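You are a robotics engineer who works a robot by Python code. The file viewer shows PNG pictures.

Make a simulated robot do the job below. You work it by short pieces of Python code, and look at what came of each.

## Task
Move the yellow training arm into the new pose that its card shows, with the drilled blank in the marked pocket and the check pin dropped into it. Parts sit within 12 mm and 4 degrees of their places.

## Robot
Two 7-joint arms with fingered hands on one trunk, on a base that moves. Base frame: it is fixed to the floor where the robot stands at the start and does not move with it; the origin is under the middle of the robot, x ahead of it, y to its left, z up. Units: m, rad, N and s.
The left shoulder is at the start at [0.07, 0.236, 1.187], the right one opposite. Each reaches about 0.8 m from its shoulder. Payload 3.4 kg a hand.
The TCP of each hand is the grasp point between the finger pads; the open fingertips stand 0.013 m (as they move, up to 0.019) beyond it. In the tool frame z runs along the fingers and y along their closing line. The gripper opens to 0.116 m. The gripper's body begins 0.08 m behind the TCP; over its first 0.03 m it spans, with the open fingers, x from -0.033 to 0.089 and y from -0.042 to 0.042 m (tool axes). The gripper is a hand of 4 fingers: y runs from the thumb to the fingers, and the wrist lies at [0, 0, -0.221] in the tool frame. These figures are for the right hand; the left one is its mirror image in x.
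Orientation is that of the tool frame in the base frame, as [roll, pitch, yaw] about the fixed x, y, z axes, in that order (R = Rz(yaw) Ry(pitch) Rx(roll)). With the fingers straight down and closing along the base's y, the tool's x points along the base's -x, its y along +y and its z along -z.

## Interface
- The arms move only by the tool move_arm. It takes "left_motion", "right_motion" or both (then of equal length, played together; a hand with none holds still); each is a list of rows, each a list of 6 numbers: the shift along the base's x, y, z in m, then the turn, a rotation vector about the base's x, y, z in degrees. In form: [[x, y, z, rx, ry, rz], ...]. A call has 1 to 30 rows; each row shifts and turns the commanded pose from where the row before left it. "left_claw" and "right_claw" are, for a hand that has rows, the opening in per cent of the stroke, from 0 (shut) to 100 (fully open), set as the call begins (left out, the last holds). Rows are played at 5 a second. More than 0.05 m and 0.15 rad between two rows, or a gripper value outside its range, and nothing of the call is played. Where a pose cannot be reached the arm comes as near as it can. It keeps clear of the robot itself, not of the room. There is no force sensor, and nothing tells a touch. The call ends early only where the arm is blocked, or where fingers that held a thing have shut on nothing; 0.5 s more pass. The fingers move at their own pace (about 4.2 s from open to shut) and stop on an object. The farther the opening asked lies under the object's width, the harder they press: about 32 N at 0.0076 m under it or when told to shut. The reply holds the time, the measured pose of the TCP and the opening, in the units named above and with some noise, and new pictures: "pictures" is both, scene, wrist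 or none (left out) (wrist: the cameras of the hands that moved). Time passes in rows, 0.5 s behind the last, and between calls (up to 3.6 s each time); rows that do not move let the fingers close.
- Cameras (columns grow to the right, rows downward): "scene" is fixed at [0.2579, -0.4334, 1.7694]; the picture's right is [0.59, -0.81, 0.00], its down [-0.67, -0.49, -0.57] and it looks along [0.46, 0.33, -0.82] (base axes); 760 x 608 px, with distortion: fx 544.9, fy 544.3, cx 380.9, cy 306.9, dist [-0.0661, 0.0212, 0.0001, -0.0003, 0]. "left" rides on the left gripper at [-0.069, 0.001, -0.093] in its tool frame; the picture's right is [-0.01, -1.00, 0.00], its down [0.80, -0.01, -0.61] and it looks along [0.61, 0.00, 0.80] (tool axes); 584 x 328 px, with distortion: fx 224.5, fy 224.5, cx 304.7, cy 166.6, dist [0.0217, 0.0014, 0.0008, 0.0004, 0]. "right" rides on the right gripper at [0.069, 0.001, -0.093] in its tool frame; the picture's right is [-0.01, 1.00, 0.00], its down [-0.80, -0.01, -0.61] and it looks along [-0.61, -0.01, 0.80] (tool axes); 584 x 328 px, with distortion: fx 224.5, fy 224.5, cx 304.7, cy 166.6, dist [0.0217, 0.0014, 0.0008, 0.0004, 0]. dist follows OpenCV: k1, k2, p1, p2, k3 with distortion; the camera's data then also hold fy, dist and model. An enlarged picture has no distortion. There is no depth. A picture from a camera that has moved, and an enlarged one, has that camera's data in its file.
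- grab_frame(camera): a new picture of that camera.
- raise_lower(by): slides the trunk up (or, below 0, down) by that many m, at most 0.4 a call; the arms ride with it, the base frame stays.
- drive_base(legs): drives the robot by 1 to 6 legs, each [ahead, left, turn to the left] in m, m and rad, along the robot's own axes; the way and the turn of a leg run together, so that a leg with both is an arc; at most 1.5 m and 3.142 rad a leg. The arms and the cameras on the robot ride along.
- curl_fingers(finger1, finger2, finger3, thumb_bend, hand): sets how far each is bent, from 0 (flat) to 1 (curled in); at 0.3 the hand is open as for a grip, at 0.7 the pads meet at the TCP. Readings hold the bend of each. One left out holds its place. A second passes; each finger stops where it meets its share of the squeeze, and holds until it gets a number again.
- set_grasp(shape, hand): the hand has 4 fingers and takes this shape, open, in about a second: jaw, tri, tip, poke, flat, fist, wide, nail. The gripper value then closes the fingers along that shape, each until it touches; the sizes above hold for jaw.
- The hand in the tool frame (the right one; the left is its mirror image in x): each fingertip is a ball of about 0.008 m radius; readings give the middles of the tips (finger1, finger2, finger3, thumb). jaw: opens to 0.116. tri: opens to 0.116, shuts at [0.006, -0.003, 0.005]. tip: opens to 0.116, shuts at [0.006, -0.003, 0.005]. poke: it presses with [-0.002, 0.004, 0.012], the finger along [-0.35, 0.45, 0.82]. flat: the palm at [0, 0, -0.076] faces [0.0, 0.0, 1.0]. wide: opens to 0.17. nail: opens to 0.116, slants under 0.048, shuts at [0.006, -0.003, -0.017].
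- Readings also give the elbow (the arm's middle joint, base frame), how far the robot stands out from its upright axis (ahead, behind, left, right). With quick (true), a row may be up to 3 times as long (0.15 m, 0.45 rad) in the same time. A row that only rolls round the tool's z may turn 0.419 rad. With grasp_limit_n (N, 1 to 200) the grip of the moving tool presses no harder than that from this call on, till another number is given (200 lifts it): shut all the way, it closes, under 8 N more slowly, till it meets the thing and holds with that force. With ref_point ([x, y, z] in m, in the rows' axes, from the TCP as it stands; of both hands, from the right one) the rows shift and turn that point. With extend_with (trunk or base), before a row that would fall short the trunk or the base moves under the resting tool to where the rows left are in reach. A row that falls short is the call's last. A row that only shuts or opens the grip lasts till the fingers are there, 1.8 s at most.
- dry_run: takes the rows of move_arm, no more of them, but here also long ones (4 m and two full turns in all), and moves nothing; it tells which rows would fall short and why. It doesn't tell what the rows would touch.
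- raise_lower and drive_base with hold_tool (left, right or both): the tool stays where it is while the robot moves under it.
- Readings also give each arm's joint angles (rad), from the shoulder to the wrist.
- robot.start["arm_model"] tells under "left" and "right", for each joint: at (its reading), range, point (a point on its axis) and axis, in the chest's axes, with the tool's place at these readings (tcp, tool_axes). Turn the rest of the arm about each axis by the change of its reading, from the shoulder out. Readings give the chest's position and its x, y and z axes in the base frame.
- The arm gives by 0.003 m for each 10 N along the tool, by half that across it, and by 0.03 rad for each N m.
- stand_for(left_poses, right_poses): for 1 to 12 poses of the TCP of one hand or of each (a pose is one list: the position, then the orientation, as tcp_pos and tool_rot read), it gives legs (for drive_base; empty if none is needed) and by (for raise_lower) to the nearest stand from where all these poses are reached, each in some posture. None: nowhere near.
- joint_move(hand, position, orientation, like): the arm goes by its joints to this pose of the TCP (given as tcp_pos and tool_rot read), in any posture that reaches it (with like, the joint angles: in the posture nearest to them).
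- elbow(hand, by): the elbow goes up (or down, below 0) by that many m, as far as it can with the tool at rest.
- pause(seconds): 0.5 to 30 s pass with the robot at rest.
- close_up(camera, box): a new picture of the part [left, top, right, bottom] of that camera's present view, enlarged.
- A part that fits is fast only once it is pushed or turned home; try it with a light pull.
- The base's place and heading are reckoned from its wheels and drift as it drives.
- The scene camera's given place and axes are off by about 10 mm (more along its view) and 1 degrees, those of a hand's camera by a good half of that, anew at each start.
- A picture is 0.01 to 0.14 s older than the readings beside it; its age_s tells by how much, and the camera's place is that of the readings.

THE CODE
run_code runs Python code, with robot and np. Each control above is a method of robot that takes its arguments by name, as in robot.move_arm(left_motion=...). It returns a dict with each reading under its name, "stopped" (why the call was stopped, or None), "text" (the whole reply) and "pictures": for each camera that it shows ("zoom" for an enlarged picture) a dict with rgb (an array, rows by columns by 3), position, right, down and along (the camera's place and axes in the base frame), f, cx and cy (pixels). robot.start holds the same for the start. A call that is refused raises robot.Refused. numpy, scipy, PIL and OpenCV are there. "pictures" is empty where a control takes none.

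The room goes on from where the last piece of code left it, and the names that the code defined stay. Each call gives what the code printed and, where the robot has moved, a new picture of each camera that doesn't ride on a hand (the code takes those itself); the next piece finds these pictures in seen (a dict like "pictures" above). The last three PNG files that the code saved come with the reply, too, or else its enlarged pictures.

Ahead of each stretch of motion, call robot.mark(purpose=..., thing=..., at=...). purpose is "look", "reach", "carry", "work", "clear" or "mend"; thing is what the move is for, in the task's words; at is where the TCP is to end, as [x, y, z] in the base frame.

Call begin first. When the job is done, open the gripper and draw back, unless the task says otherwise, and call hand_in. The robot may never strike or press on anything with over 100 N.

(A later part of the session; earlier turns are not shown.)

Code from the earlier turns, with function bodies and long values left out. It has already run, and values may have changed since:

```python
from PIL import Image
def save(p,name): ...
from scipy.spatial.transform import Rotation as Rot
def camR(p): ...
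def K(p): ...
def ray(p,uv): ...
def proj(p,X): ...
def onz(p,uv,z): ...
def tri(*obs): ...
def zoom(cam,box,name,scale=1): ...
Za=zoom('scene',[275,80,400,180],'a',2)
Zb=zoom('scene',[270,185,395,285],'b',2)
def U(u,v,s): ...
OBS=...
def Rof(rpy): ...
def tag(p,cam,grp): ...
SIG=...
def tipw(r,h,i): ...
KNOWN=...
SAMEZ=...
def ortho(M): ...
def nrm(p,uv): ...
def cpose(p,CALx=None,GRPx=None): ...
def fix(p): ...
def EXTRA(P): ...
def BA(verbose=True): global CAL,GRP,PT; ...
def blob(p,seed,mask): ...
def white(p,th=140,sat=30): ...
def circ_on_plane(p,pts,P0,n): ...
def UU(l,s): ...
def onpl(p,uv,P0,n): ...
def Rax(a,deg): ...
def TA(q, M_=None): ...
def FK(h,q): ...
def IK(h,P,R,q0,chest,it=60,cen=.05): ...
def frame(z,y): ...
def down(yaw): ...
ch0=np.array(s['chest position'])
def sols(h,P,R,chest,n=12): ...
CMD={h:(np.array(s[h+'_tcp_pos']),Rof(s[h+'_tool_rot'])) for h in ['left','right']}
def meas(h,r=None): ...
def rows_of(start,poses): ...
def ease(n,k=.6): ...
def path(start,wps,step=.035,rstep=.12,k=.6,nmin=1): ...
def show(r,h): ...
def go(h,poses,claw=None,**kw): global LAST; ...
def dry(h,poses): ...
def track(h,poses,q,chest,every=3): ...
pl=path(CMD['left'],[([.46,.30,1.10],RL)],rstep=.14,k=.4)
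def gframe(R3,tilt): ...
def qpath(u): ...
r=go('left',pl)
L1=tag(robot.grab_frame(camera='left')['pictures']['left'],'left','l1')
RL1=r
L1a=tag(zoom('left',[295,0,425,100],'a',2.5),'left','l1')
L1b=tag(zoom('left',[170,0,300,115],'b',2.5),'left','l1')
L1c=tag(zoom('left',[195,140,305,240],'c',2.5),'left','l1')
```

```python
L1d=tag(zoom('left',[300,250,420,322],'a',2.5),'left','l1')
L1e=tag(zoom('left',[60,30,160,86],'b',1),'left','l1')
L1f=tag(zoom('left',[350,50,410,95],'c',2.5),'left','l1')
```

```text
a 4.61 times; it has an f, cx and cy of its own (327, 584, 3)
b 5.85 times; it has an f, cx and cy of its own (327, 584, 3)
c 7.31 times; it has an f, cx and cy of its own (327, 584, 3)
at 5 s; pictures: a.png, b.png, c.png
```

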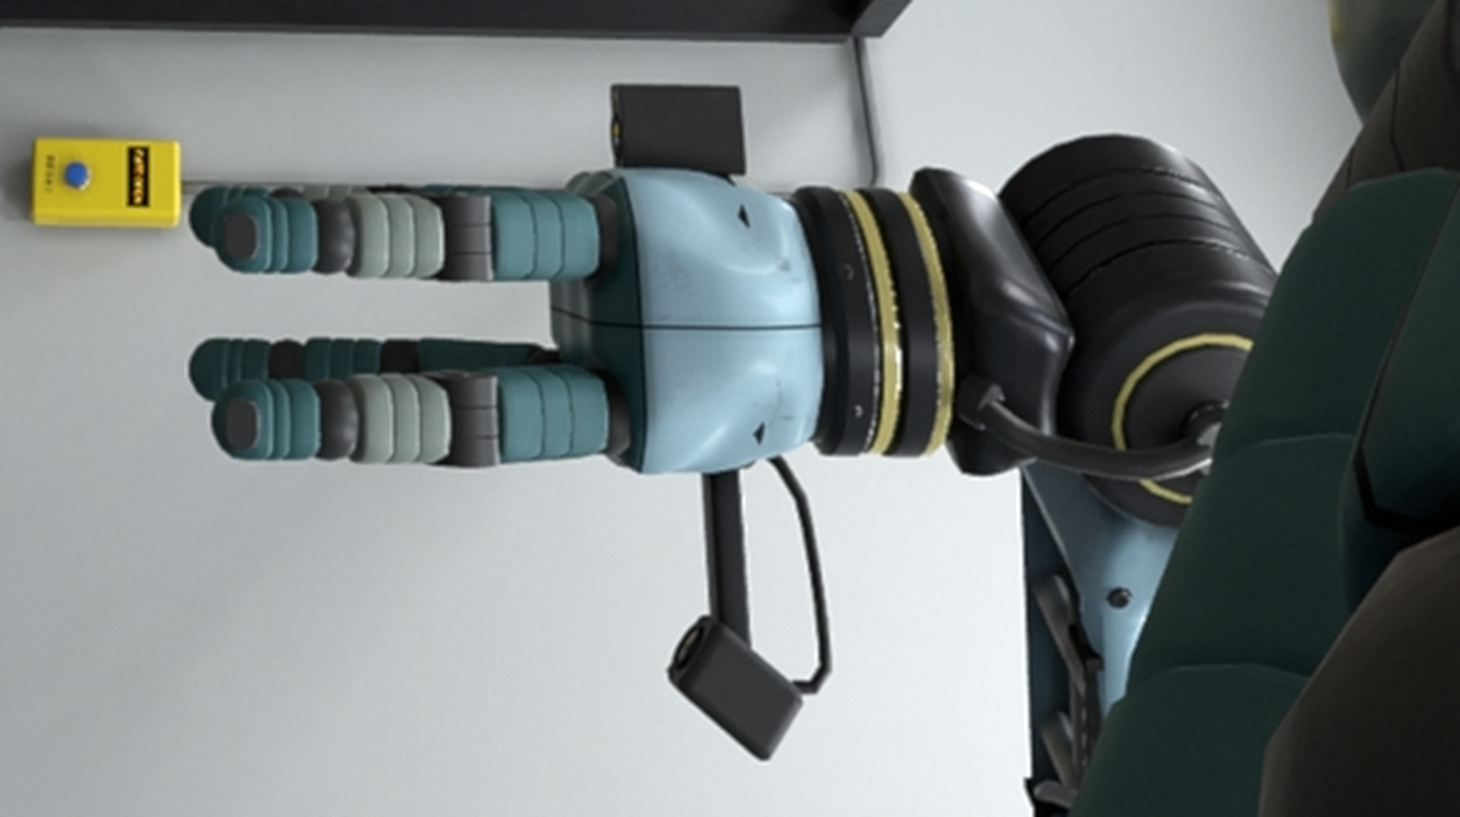

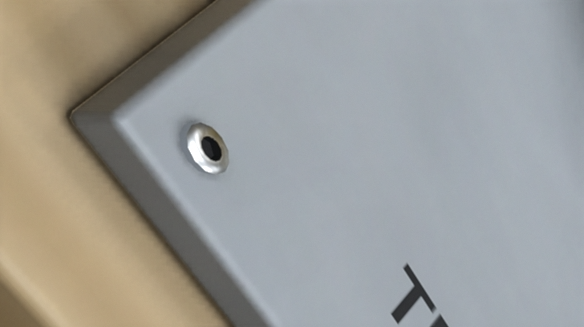

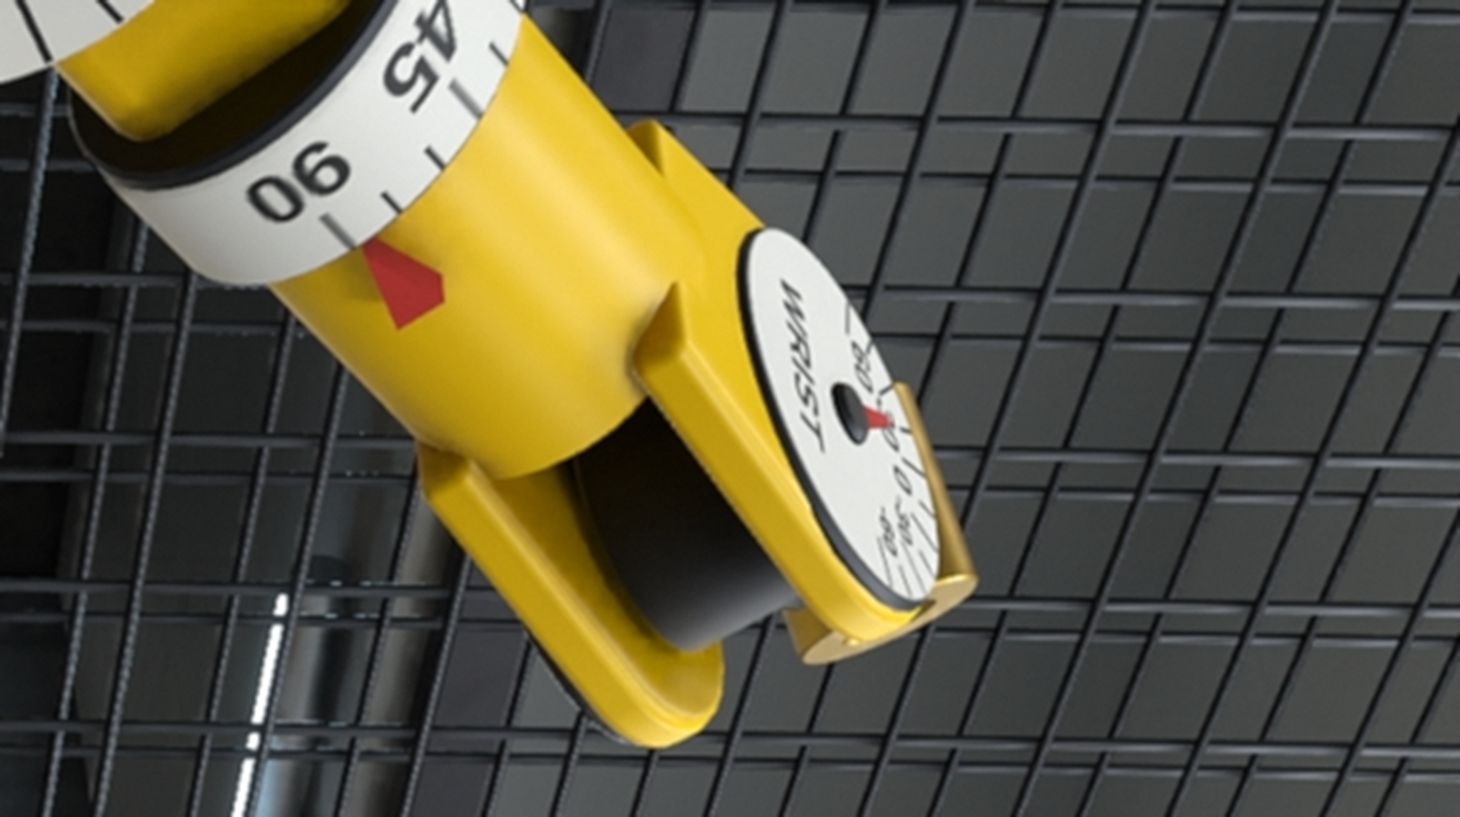

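```python
def add(n,p,u,v,sc=2.5): OBS.setdefault(n,[]).append((p,U(u,v,sc)))
add('pl_nl',L1c,550,308);add('pl_fl',L1c,612,68);add('pl_nr',L1c,652,527);add('pl_fr',L1c,700,305);add('pk_nl',L1c,590,287);add('pk_fl',L1c,617,177)
add('pin0',L1c,828,682);add('holder',L1c,643,679);add('screw_nr',L1c,567,800);add('screw_nl',L1e,211,148,1);add('blank0',L1b,703,718);add('teal_nl',L1c,850,214)
add('hubS',L1b,862,420);add('hubS',Zb,617,525,2);add('hubE',L1a,533,327);add('hubE',Za,273,937,2);add('hubW',L1f,855,412);add('hubW',Za,867,339,2)
add('bush0',L1f,890,620);add('bush0',Za,1266,256,2)
add('w0',L1b,511,444);add('w0',Zb,492,916,2);add('w45',L1b,579,557);add('w45',Zb,722,1014,2);add('wm60',L1b,471,169);add('wm60',Zb,460,657,2)
add('rollptr',L1f,364,241);add('rollptr',Za,545,757,2); SIG['rollptr']=3
KNOWN+= [(L1d,U(256,232,2.5),tipw(RL1,'right',1),.0015),(L1d,U(252,419,2.5),tipw(RL1,'right',0),.0015),(L1d,U(222,216,2.5),tipw(RL1,'right',2),.0015),(L1d,U(222,370,2.5),tipw(RL1,'right',3),.0015)]
SAMEZ.append(['w0','w45','wm60'])
BA()
t=TA([15,-15,60,90,30])
print(t['R1'].T@(PT['hubS']-t['S']),t['R1'].T@(PT['hubE']-t['S']),t['R3'].T@(PT['hubW']-t['E']),t['R4'].T@(PT['bush0']-PT['hubW']))
```

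```text
cost 27.569754166388332 118
scene [-0.0054  0.0031 -0.0223  0.0019  0.0056  0.0038] [0.0019 0.0016 0.0015 0.0019 0.0023 0.0017]
right [-0.0031  0.0041  0.0079 -0.0019 -0.0058 -0.0005] [0.0006 0.0006 0.0007 0.0026 0.0024 0.0021]
left [-0.0043 -0.0078 -0.0067 -0.0035 -0.0024 -0.0095] [0.0007 0.0006 0.0008 0.0013 0.0018 0.0019]
l0 [ 0.0002 -0.0001 -0.0002  0.0006  0.0016 -0.    ]
l1 [-0.      0.0002 -0.0001 -0.0011  0.0009 -0.002 ]
r0 [ 0.0002  0.0001  0.0002 -0.0001 -0.      0.0001]
pl_nr [ 0.5574 -0.2093  0.9154] [0.0007 0.0007 0.001 ] [0.4 0.3 0.3]
pl_fr [ 0.6458 -0.2323  0.9154] [0.0009 0.0008 0.001 ] [0.3 0.5 2. ]
pl_fl [ 0.6796 -0.103   0.9154] [0.0009 0.0008 0.001 ] [0.4 0.8 1.1 0.8 1.3]
pk_nl [ 0.6086 -0.1103  0.9154] [0.0008 0.0007 0.001 ] [0.3 0.2 0.  0.5]
pk_fl [ 0.6495 -0.1208  0.9153] [0.0008 0.0007 0.001 ] [0.4 0.5 0.4]
pk_fm [ 0.6388 -0.1614  0.9154] [0.0008 0.0007 0.001 ] [0.1 0.1]
pk_fr [ 0.6283 -0.2021  0.9154] [0.0008 0.0007 0.001 ] [0.2 0.2]
blank0 [ 0.7964 -0.0638  0.8987] [0.0012 0.0009 0.0013] [0.3 0.1 0.8]
pin0 [ 0.5209 -0.311   0.9619] [0.0007 0.0007 0.001 ] [0.5 0.5 0.2]
holder [ 0.5207 -0.3112  0.8902] [0.0008 0.0008 0.0011] [0.  0.1 0.1 0.1]
screw_nr [ 0.4771 -0.3285  0.8624] [0.0008 0.0008 0.0011] [0.2 0.8 0.1 1. ]
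tab_nr [ 0.4233 -0.3723  0.8493] [0.0009 0.001  0.0015] [0.5 0.4 0.3]
pl_nl [ 0.5909 -0.0801  0.9153] [0.0008 0.0007 0.001 ] [0.2 0.2]
c_tl [ 0.907  -0.2359  0.9978] [0.0027 0.0014 0.0021] [0.1 0.1]
c_tr [ 0.8733 -0.3653  0.9977] [0.0024 0.0013 0.002 ] [0.  0.1]
c_bl [ 0.8621 -0.2255  0.9218] [0.003  0.0014 0.0027] [0.3 0.4]
c_blank [ 0.8666 -0.2537  0.9422] [0.0028 0.0014 0.0025] [0. 0.]
c_base [0.9212 0.0169 0.8575] [0.0033 0.002  0.0026] [0. 0.]
screw_fr [ 0.7706 -0.405   0.8624] [0.0014 0.0011 0.0011] [0.5 0.8]
teal_nr [ 0.684  -0.3751  0.9601] [0.0015 0.001  0.0019] [0.1 0.1]
teal_nl [ 0.7071 -0.2871  0.9592] [0.0012 0.001  0.0015] [0.4 0.9 0.6]
tab_fr [ 1.0031 -0.5229  0.8493] [0.0042 0.0023 0.0016] [0.6 0.5]
leg [ 0.4694 -0.3548  0.0001] [0.004  0.0039 0.003 ] [0.3 0.3]
screw_nl [0.6224 0.2291 0.8625] [0.001  0.0009 0.0011] [0.8 0.2]
tab_nl [0.8646 1.3259 0.8493] [0.0063 0.0106 0.0016] [0.]
tab_fl [1.447  1.1854 0.8493] [0.0084 0.0113 0.0016] [0.]
hubS [0.775  0.0902 0.9907] [0.001  0.0009 0.0011] [0.3 0.2]
hubE [0.7785 0.1316 1.1456] [0.0009 0.001  0.001 ] [0.3 0.3]
hubW [0.806  0.0322 1.2733] [0.001  0.001  0.0011] [0.3 0.5]
bush0 [ 0.822  -0.0202  1.2979] [0.001  0.001  0.0012] [0.1 0.1]
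w0 [0.7478 0.1055 0.9063] [0.0011 0.0009 0.0011] [0.7 0.4]
w45 [0.7542 0.0597 0.9062] [0.0011 0.0009 0.0011] [0.4 0.5]
wm60 [0.7903 0.1486 0.9063] [0.0012 0.001  0.0011] [0.2 0.1]
rollptr [0.784  0.0771 1.2008] [0.0011 0.0012 0.0011] [0.3 0.5]
known [-0.7  0.4  0.6  0.1  0.5 -0.7 -0.4 -0.4 -0.6 -0.5 -0.3  0.8 -0.4 -0.9  0.3  0.6  1.6 -0.7  0.4  0.3  0.3 -0.5 -0.9 -0.4 -1.5  0.  -0.9  0.7 -0.5
 -0.5 -0.5  0. ]
[-0.0017 -0.0267 -0.0009] [-0.0015 -0.0228  0.1594] [0.0037 0.0201 0.1592] [-0.0138 -0.0198  0.055 ]
at 5 s; pictures: none, as the robot has not moved
```

```python
robot.mark(purpose='reach',thing='drilled blank',at=[.53,-.14,1.04])
r=robot.set_grasp(shape='tri',hand='right'); print(r['right_fingertips'],r['right_finger_gap'],r['right_bend'])
RB=down(10)
def rpy(R): return [float(x) for x in Rot.from_matrix(R).as_euler('xyz')]
qt=IK('right',np.array([.53,-.14,1.04]),RB,[1.8,.6,-1.7,1.4,-1.4,1.5,2.1],ch0,it=150);print(qt)
try:
    r=robot.joint_move(hand='right',position=[.53,-.14,1.04],orientation=rpy(RB),like=[float(x) for x in qt[0]])
    LAST=r;CMD['right']=(np.array([.53,-.14,1.04]),RB);show(r,'right')
    R1=tag(robot.grab_frame(camera='right')['pictures']['right'],'right','r1'); RR1=r
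    Image.fromarray(R1['rgb']).resize((1168,656),Image.LANCZOS).save('right.png')
except robot.Refused as e: print('refused',e)
```

```text
[[0.0191, 0.0654, 0.005], [-0.0194, 0.0662, 0.0047], [-0.0194, -0.0661, 0.0045], [0.0189, -0.066, 0.0046]] 0.1156 [0.3, 0.3, 0.3, 0.3]
(array([ 1.9256,  0.5221, -1.8608,  1.4159, -1.2493,  1.5174,  2.2362]), np.float64(3.1031676915590914e-16), np.float64(0.48969873220258253), array([ 0.3072, -0.3479,  1.2686]))
t 9.8 stopped None | pos [ 0.5286 -0.1408  1.0392] err mm [-1.4 -0.8 -0.8] rot err deg [-0.17  0.09 -0.23] gap 0.1156
  q [1.918, 0.534, -1.833, 1.433, -1.267, 1.536, 2.253] elbow [0.3051, -0.353, 1.2627] chest [0.0018, 0.0014, 1.1855]
  bend [0.3, 0.3, 0.3, 0.3] tips [[0.0191, 0.0654, 0.005], [-0.0194, 0.0662, 0.0047], [-0.0194, -0.0661, 0.0045], [0.0189, -0.066, 0.0046]]
at 10 s; pictures: scene, right.png
```

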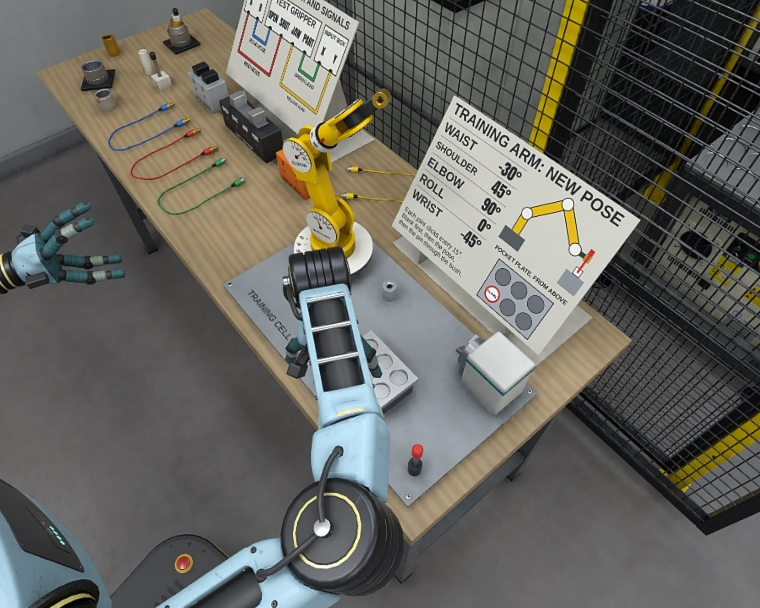

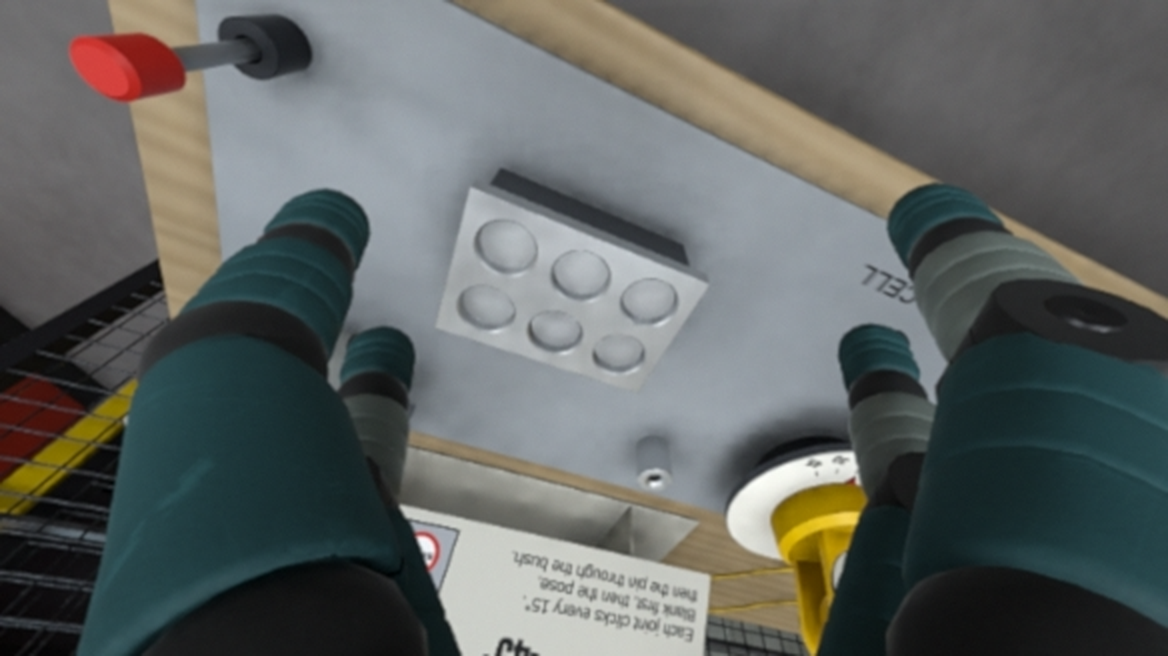

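```python
R1a=tag(zoom('right',[200,80,370,200],'a',2.5),'right','r1')
R1b=tag(zoom('right',[305,205,435,280],'b',2.5),'right','r1')
R1c=tag(zoom('right',[25,0,165,70],'c',2.5),'right','r1')
```

```text
a 2.73 times; it has an f, cx and cy of its own (327, 584, 3)
b 4.38 times; it has an f, cx and cy of its own (327, 584, 3)
c 4.40 times; it has an f, cx and cy of its own (327, 584, 3)
at 10 s; pictures: a.png, b.png, c.png
```

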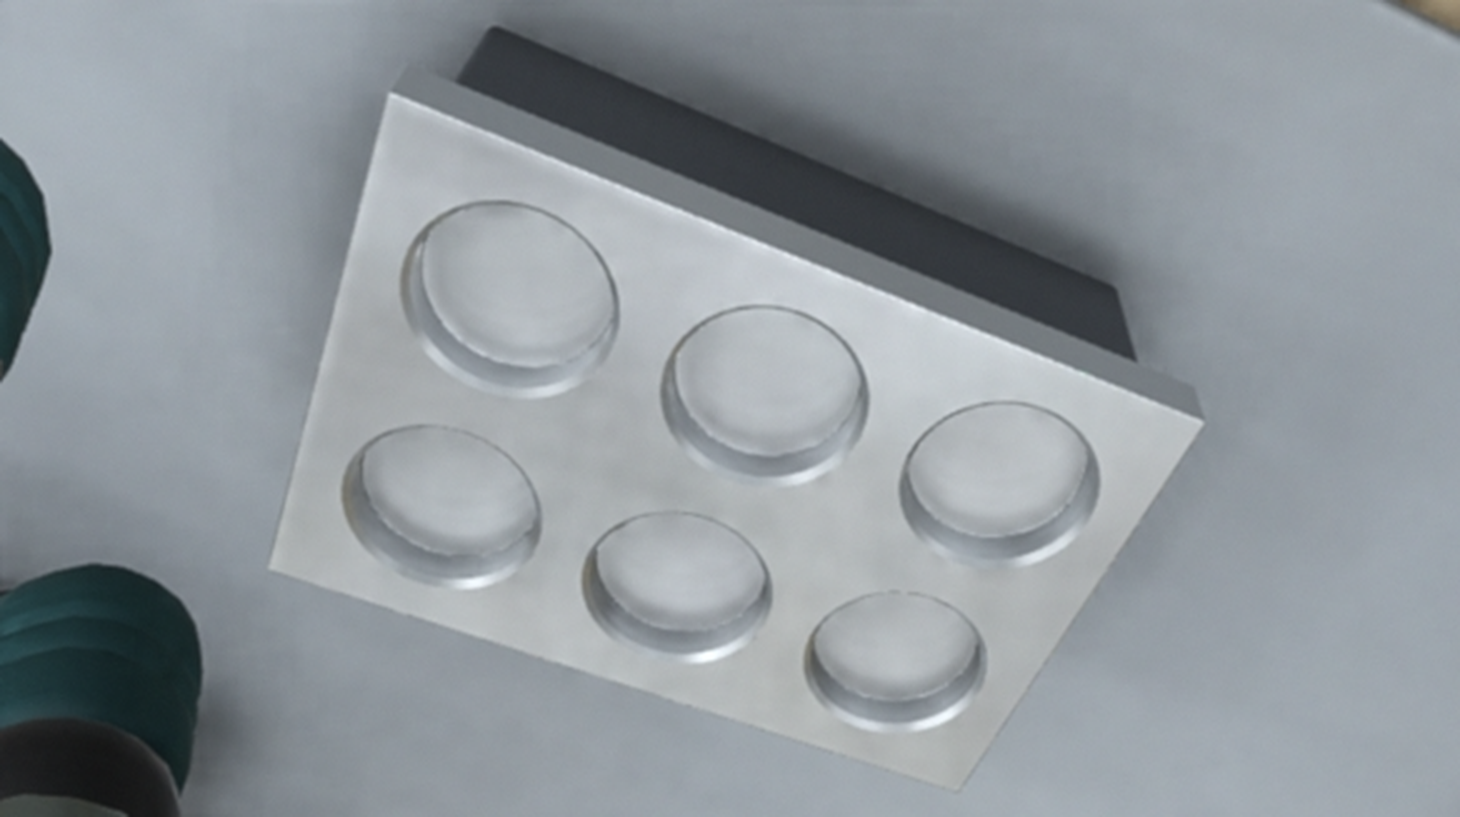

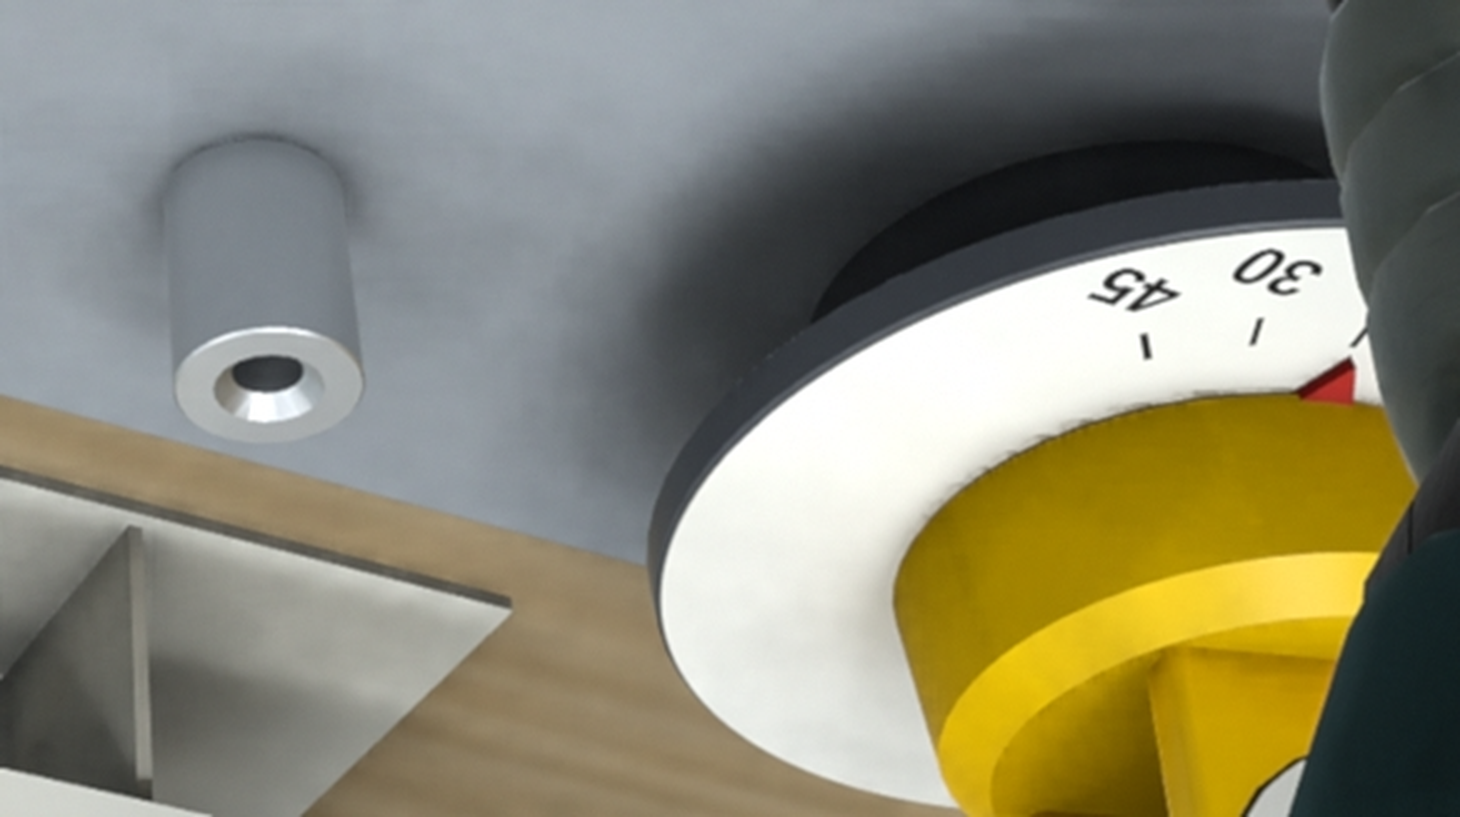

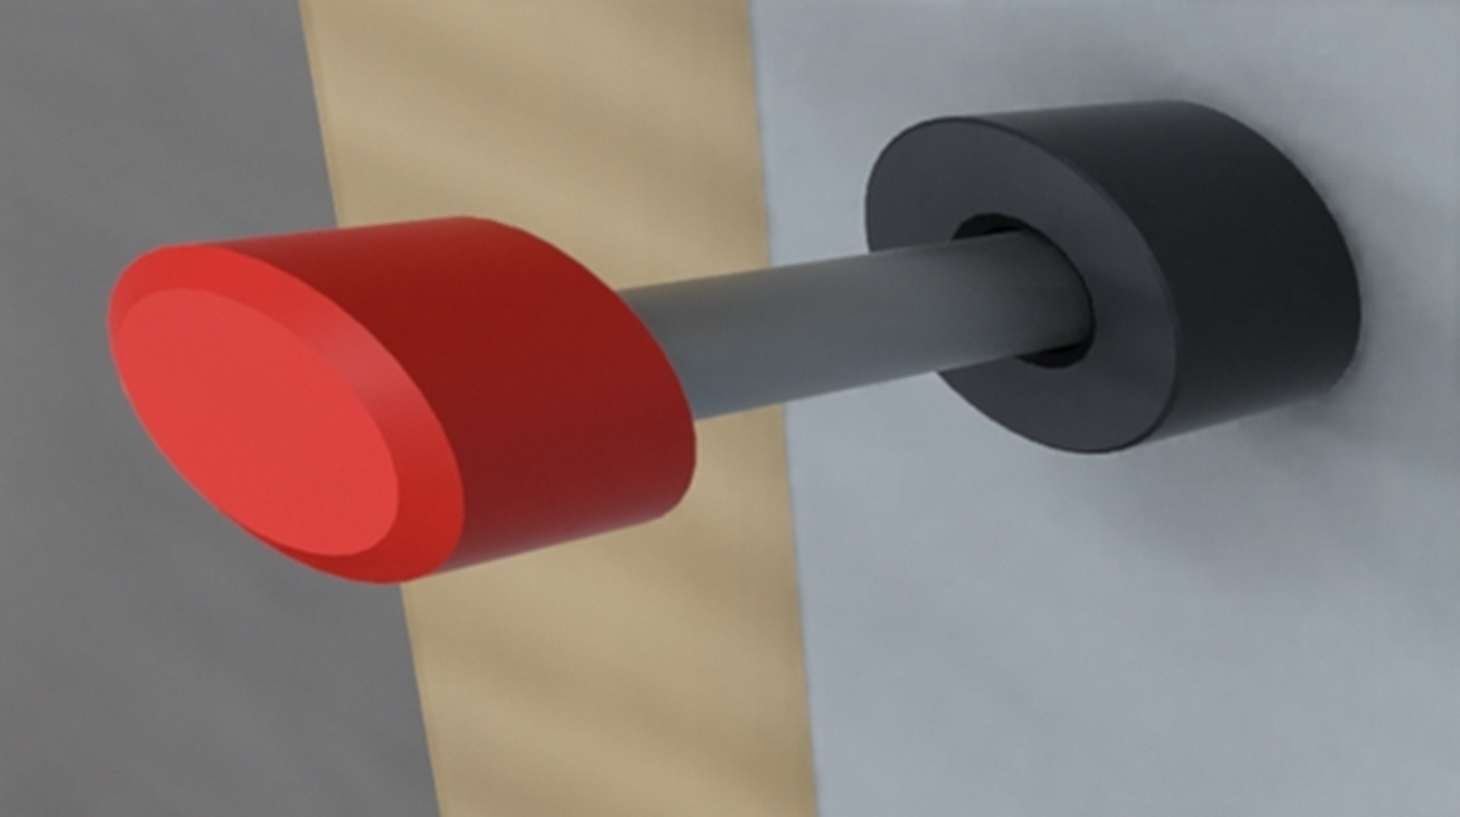

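```python
add('pl_nr',R1a,391,93);add('pl_nl',R1a,1206,422);add('pl_fl',R1a,958,792);add('pl_fr',R1a,269,569);add('pk_nl',R1a,1000,486)
add('blank0',R1b,270,387);add('w45',R1b,1146,346);add('c_base',R1b,512,608)
add('holder',R1c,1022,289);add('pin0',R1c,261,426)
BA()
print(circ_on_plane(R1a,UU([(899,485),(1100,482),(1010,401),(990,567),(935,424),(1072,425),(925,543),(1066,542)],2.5),PT['pk_nl'],[0,0,1]))
print(circ_on_plane(R1b,UU([(174,386),(364,383),(270,327),(270,441)],2.5),PT['blank0']-[0,0,.0005],[0,0,1]))
print(circ_on_plane(R1c,UU([(108,320),(185,243),(340,310),(440,420),(463,505),(390,582)],2.5),PT['pin0']-[0,0,.002],[0,0,1]))
for dz in [.018,.02,.022]: print(circ_on_plane(R1c,UU([(465,216),(560,248),(640,310),(695,440),(670,512)],2.5),PT['pin0']-[0,0,dz],[0,0,1]))
robot.mark(purpose='reach',thing='drilled blank',at=[.725,-.10,1.04])
r=robot.drive_base(legs=[[.195,.04,0]]); LAST=r; print(r['text']); RD=r
R2=tag(robot.grab_frame(camera='right')['pictures']['right'],'right','r2')
L2=tag(robot.grab_frame(camera='left')['pictures']['left'],'left','l2')
def big(p,n): Image.fromarray(p['rgb']).resize((1168,656),Image.LANCZOS).save(n+'.png')
big(R2,'right');big(L2,'left')
```

```text
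cost 31.25837744302549 138
scene [-0.0054  0.0034 -0.0219  0.0022  0.0052  0.0035] [0.0018 0.0016 0.0014 0.0018 0.002  0.0016]
right [-0.0034  0.0043  0.0081 -0.0014 -0.0042 -0.0003] [0.0005 0.0005 0.0007 0.0022 0.0019 0.0018]
left [-0.0044 -0.0077 -0.0066 -0.0035 -0.0022 -0.0093] [0.0007 0.0006 0.0008 0.0013 0.0017 0.0018]
l0 [ 0.0002 -0.     -0.0002  0.0005  0.0016  0.0001]
l1 [ 0.      0.0003 -0.0001 -0.0013  0.0011 -0.0023]
r0 [ 0.0002  0.      0.0001 -0.0003 -0.0002 -0.0002]
r1 [-0.0001  0.0002  0.0003  0.0001  0.0002  0.0003]
pl_nr [ 0.5571 -0.209   0.9157] [0.0006 0.0006 0.0008] [0.6 0.6 0.4 0.9]
pl_fr [ 0.6455 -0.232   0.9157] [0.0008 0.0006 0.0009] [0.4 0.6 2.  0.3]
pl_fl [ 0.6791 -0.1029  0.9157] [0.0008 0.0006 0.0009] [0.3 0.9 1.2 0.7 1.3 0.7]
pk_nl [ 0.6082 -0.1101  0.9158] [0.0007 0.0006 0.0008] [0.5 0.6 0.2 0.4 1. ]
pk_fl [ 0.6491 -0.1206  0.9157] [0.0008 0.0006 0.0009] [0.5 0.4 0.4]
pk_fm [ 0.6385 -0.1612  0.9157] [0.0008 0.0006 0.0009] [0.1 0.1]
pk_fr [ 0.6279 -0.2019  0.9157] [0.0008 0.0006 0.0009] [0.2 0.2]
blank0 [ 0.7958 -0.0636  0.8993] [0.001  0.0008 0.0011] [0.5 0.7 0.6 0.7]
pin0 [ 0.5205 -0.3108  0.9627] [0.0006 0.0006 0.0008] [0.7 0.7 0.6 0.2]
holder [ 0.5205 -0.3109  0.8906] [0.0007 0.0007 0.0009] [0.2 0.2 0.1 0.2 0.2]
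screw_nr [ 0.4769 -0.3283  0.8628] [0.0007 0.0007 0.0009] [0.1 0.8 0.1 1.1]
tab_nr [ 0.4232 -0.372   0.8497] [0.0009 0.0009 0.0014] [0.5 0.4 0.3]
pl_nl [ 0.5904 -0.08    0.9157] [0.0007 0.0006 0.0008] [0.3 0.2 0.3]
c_tl [ 0.9066 -0.2355  0.9978] [0.0026 0.0013 0.002 ] [0.1 0.1]
c_tr [ 0.873  -0.3648  0.9976] [0.0024 0.0012 0.0019] [0.1 0.1]
c_bl [ 0.8617 -0.225   0.9219] [0.0029 0.0013 0.0026] [0.4 0.4]
c_blank [ 0.8663 -0.2532  0.9423] [0.0028 0.0012 0.0024] [0. 0.]
c_base [0.9213 0.0179 0.8572] [0.003  0.0017 0.0022] [0.3 0.4 0.5]
screw_fr [ 0.7701 -0.4045  0.8628] [0.0013 0.001  0.0009] [0.5 0.9]
teal_nr [ 0.6837 -0.3747  0.9602] [0.0015 0.0009 0.0019] [0.1 0.1]
teal_nl [ 0.7066 -0.2867  0.9596] [0.0011 0.0009 0.0014] [0.3 0.8 0.6]
tab_fr [ 1.0021 -0.522   0.8497] [0.004  0.0021 0.0014] [0.5 0.4]
leg [ 0.4693 -0.3539  0.    ] [0.0038 0.0038 0.003 ] [0.3 0.3]
screw_nl [0.622  0.2291 0.8629] [0.0009 0.0008 0.0009] [0.7 0.1]
tab_nl [0.8635 1.3257 0.8497] [0.0062 0.0105 0.0014] [0.]
tab_fl [1.4452 1.1853 0.8497] [0.0082 0.0112 0.0014] [0.1]
hubS [0.7744 0.0903 0.9909] [0.0009 0.0008 0.0009] [0.2 0.2]
hubE [0.7779 0.1317 1.1457] [0.0008 0.0009 0.0009] [0.4 0.3]
hubW [0.8054 0.0323 1.2734] [0.0009 0.0009 0.001 ] [0.3 0.4]
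bush0 [ 0.8215 -0.0201  1.2979] [0.0009 0.001  0.001 ] [0.2 0.2]
w0 [0.7472 0.1055 0.9067] [0.0009 0.0008 0.001 ] [0.6 0.3]
w45 [0.7537 0.0597 0.9066] [0.0009 0.0008 0.001 ] [0.5 0.5 0.2]
wm60 [0.7896 0.1487 0.9067] [0.001  0.0009 0.001 ] [0.2 0.1]
rollptr [0.7834 0.0772 1.2008] [0.001  0.0011 0.001 ] [0.3 0.5]
known [-0.5  0.3  0.7  0.   0.6 -0.7 -0.2 -0.4 -0.7 -0.7 -0.4  0.7 -0.2 -1.1  0.4  0.5  1.5 -0.8  0.3  0.3  0.3 -0.6 -0.9 -0.5 -1.5 -0.  -0.9  0.7 -0.6
 -0.6 -0.5 -0. ]
(array([ 0.6082, -0.1103,  0.9158]), np.float64(0.016569441685094315), np.float64(6.253316208170226e-05))
(array([ 0.7964, -0.0636,  0.8988]), np.float64(0.014972627824461624), np.float64(7.379610544348738e-05))
(array([ 0.5204, -0.3108,  0.9607]), np.float64(0.008976156156151627), np.float64(3.0300881052067706e-05))
(array([ 0.5195, -0.3077,  0.9447]), np.float64(0.008732879747122144), np.float64(7.0923469328606e-05))
(array([ 0.52  , -0.3094,  0.9427]), np.float64(0.008828134749077638), np.float64(7.063696290916625e-05))
(array([ 0.5206, -0.3111,  0.9407]), np.float64(0.008923419117389577), np.float64(7.030902792427331e-05))
t: 12.2
left_tcp_pos: [0.6531, 0.337, 1.1007]
left_tool_rot: [-1.574, 0.003, -2.102]
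left_finger_gap: 0.1159
left_shape: jaw
left_bend: [0.3, 0.3, 0.3, 0.3]
left_fingertips: [[-0.0185, 0.0659, 0.0054], [0.019, 0.0658, 0.005], [0.0182, -0.0665, 0.0052], [-0.0182, -0.0663, 0.0053]]
left_joint angles: [2.103, 2.152, -2.279, 2.361, -0.518, 0.22, -1.429]
left_elbow: [0.1611, 0.5155, 1.1032]
right_tcp_pos: [0.7204, -0.1049, 1.0398]
right_tool_rot: [-3.14, -0.001, -2.979]
right_finger_gap: 0.1156
right_shape: tri
right_bend: [0.3, 0.3, 0.3, 0.3]
right_fingertips: [[0.0191, 0.0654, 0.005], [-0.0194, 0.0662, 0.0047], [-0.0194, -0.0661, 0.0045], [0.0189, -0.066, 0.0046]]
right_joint angles: [1.916, 0.534, -1.833, 1.431, -1.267, 1.536, 2.253]
right_elbow: [0.4966, -0.3163, 1.2659]
trunk travel left (down, up): [-0.693, 0.247]
robot x, y, heading: [0.1952, 0.0376, -0.009]
stands out: [0.579, 0.263, 0.547, 0.423]
chest position: [0.1957, 0.0405, 1.187]
chest axes: [[1.0, -0.0086, -0.0014], [0.0086, 1.0, -0.0007], [0.0014, 0.0007, 1.0]]
at 12 s; pictures: scene, right.png, left.png
```

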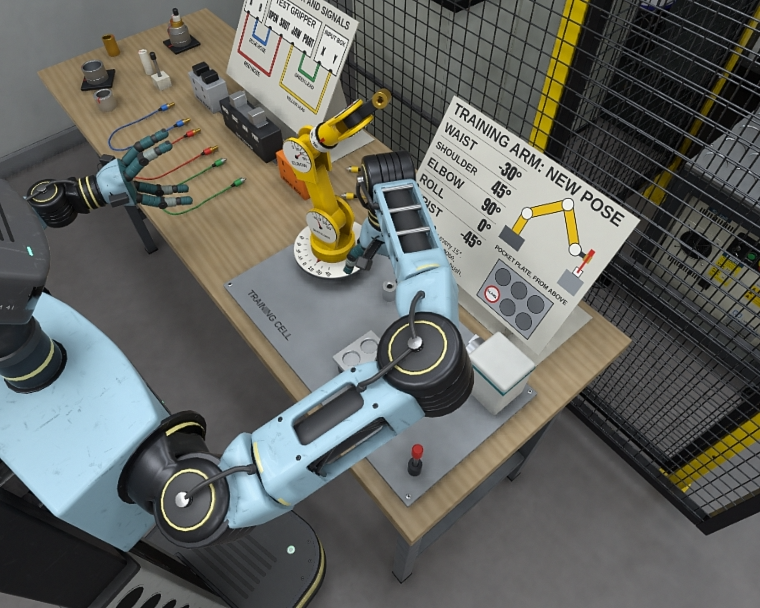

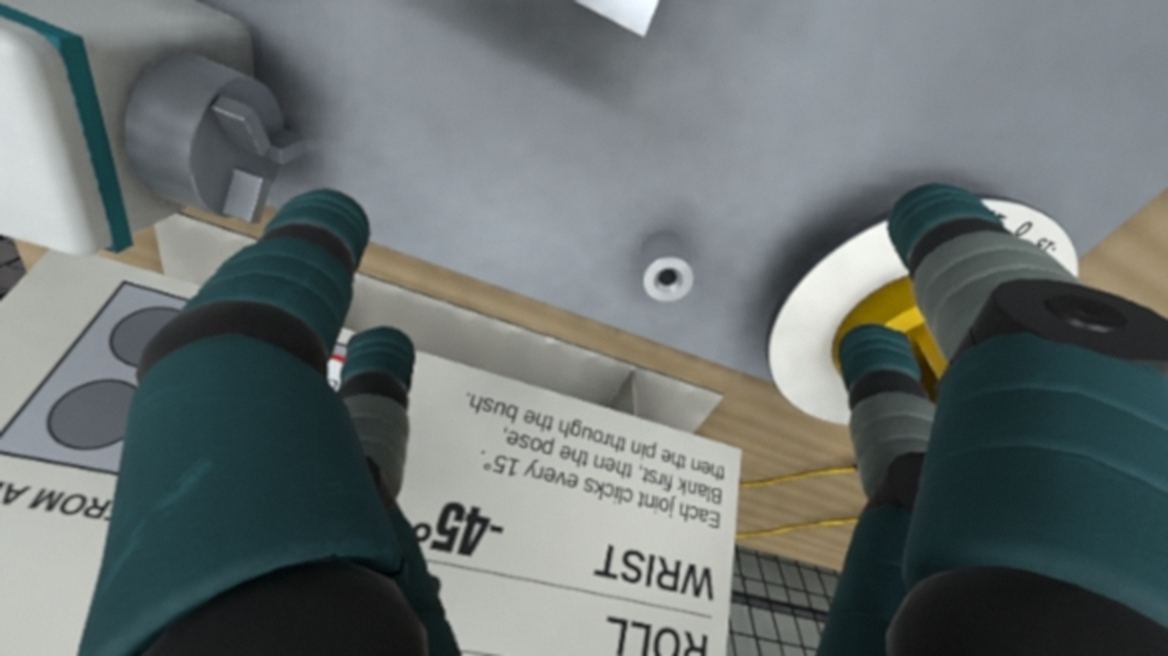

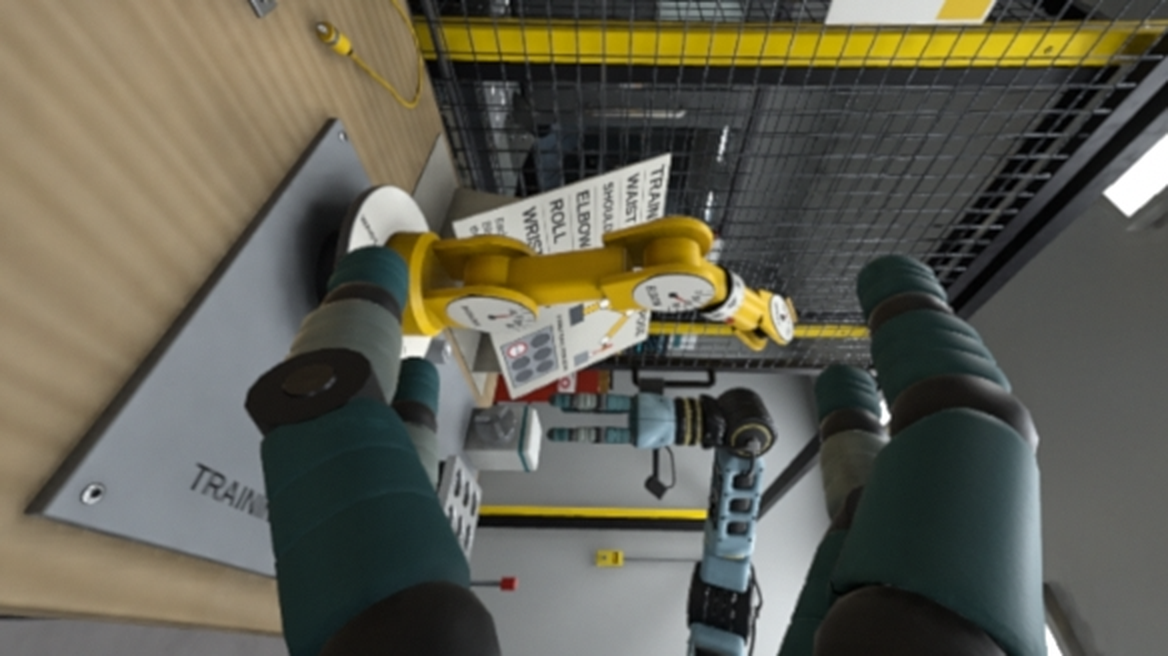

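```python
R2a=tag(zoom('right',[290,110,390,210],'a',2.5),'right','r2')
L2a=tag(zoom('left',[205,100,405,200],'b',2.5),'left','l2')
L2b=tag(zoom('left',[205,190,345,300],'c',2.5),'left','l2')
```

```text
a 3.28 times; it has an f, cx and cy of its own (327, 584, 3)
b 2.93 times; it has an f, cx and cy of its own (327, 584, 3)
c 3.01 times; it has an f, cx and cy of its own (327, 584, 3)
at 12 s; pictures: a.png, b.png, c.png
```

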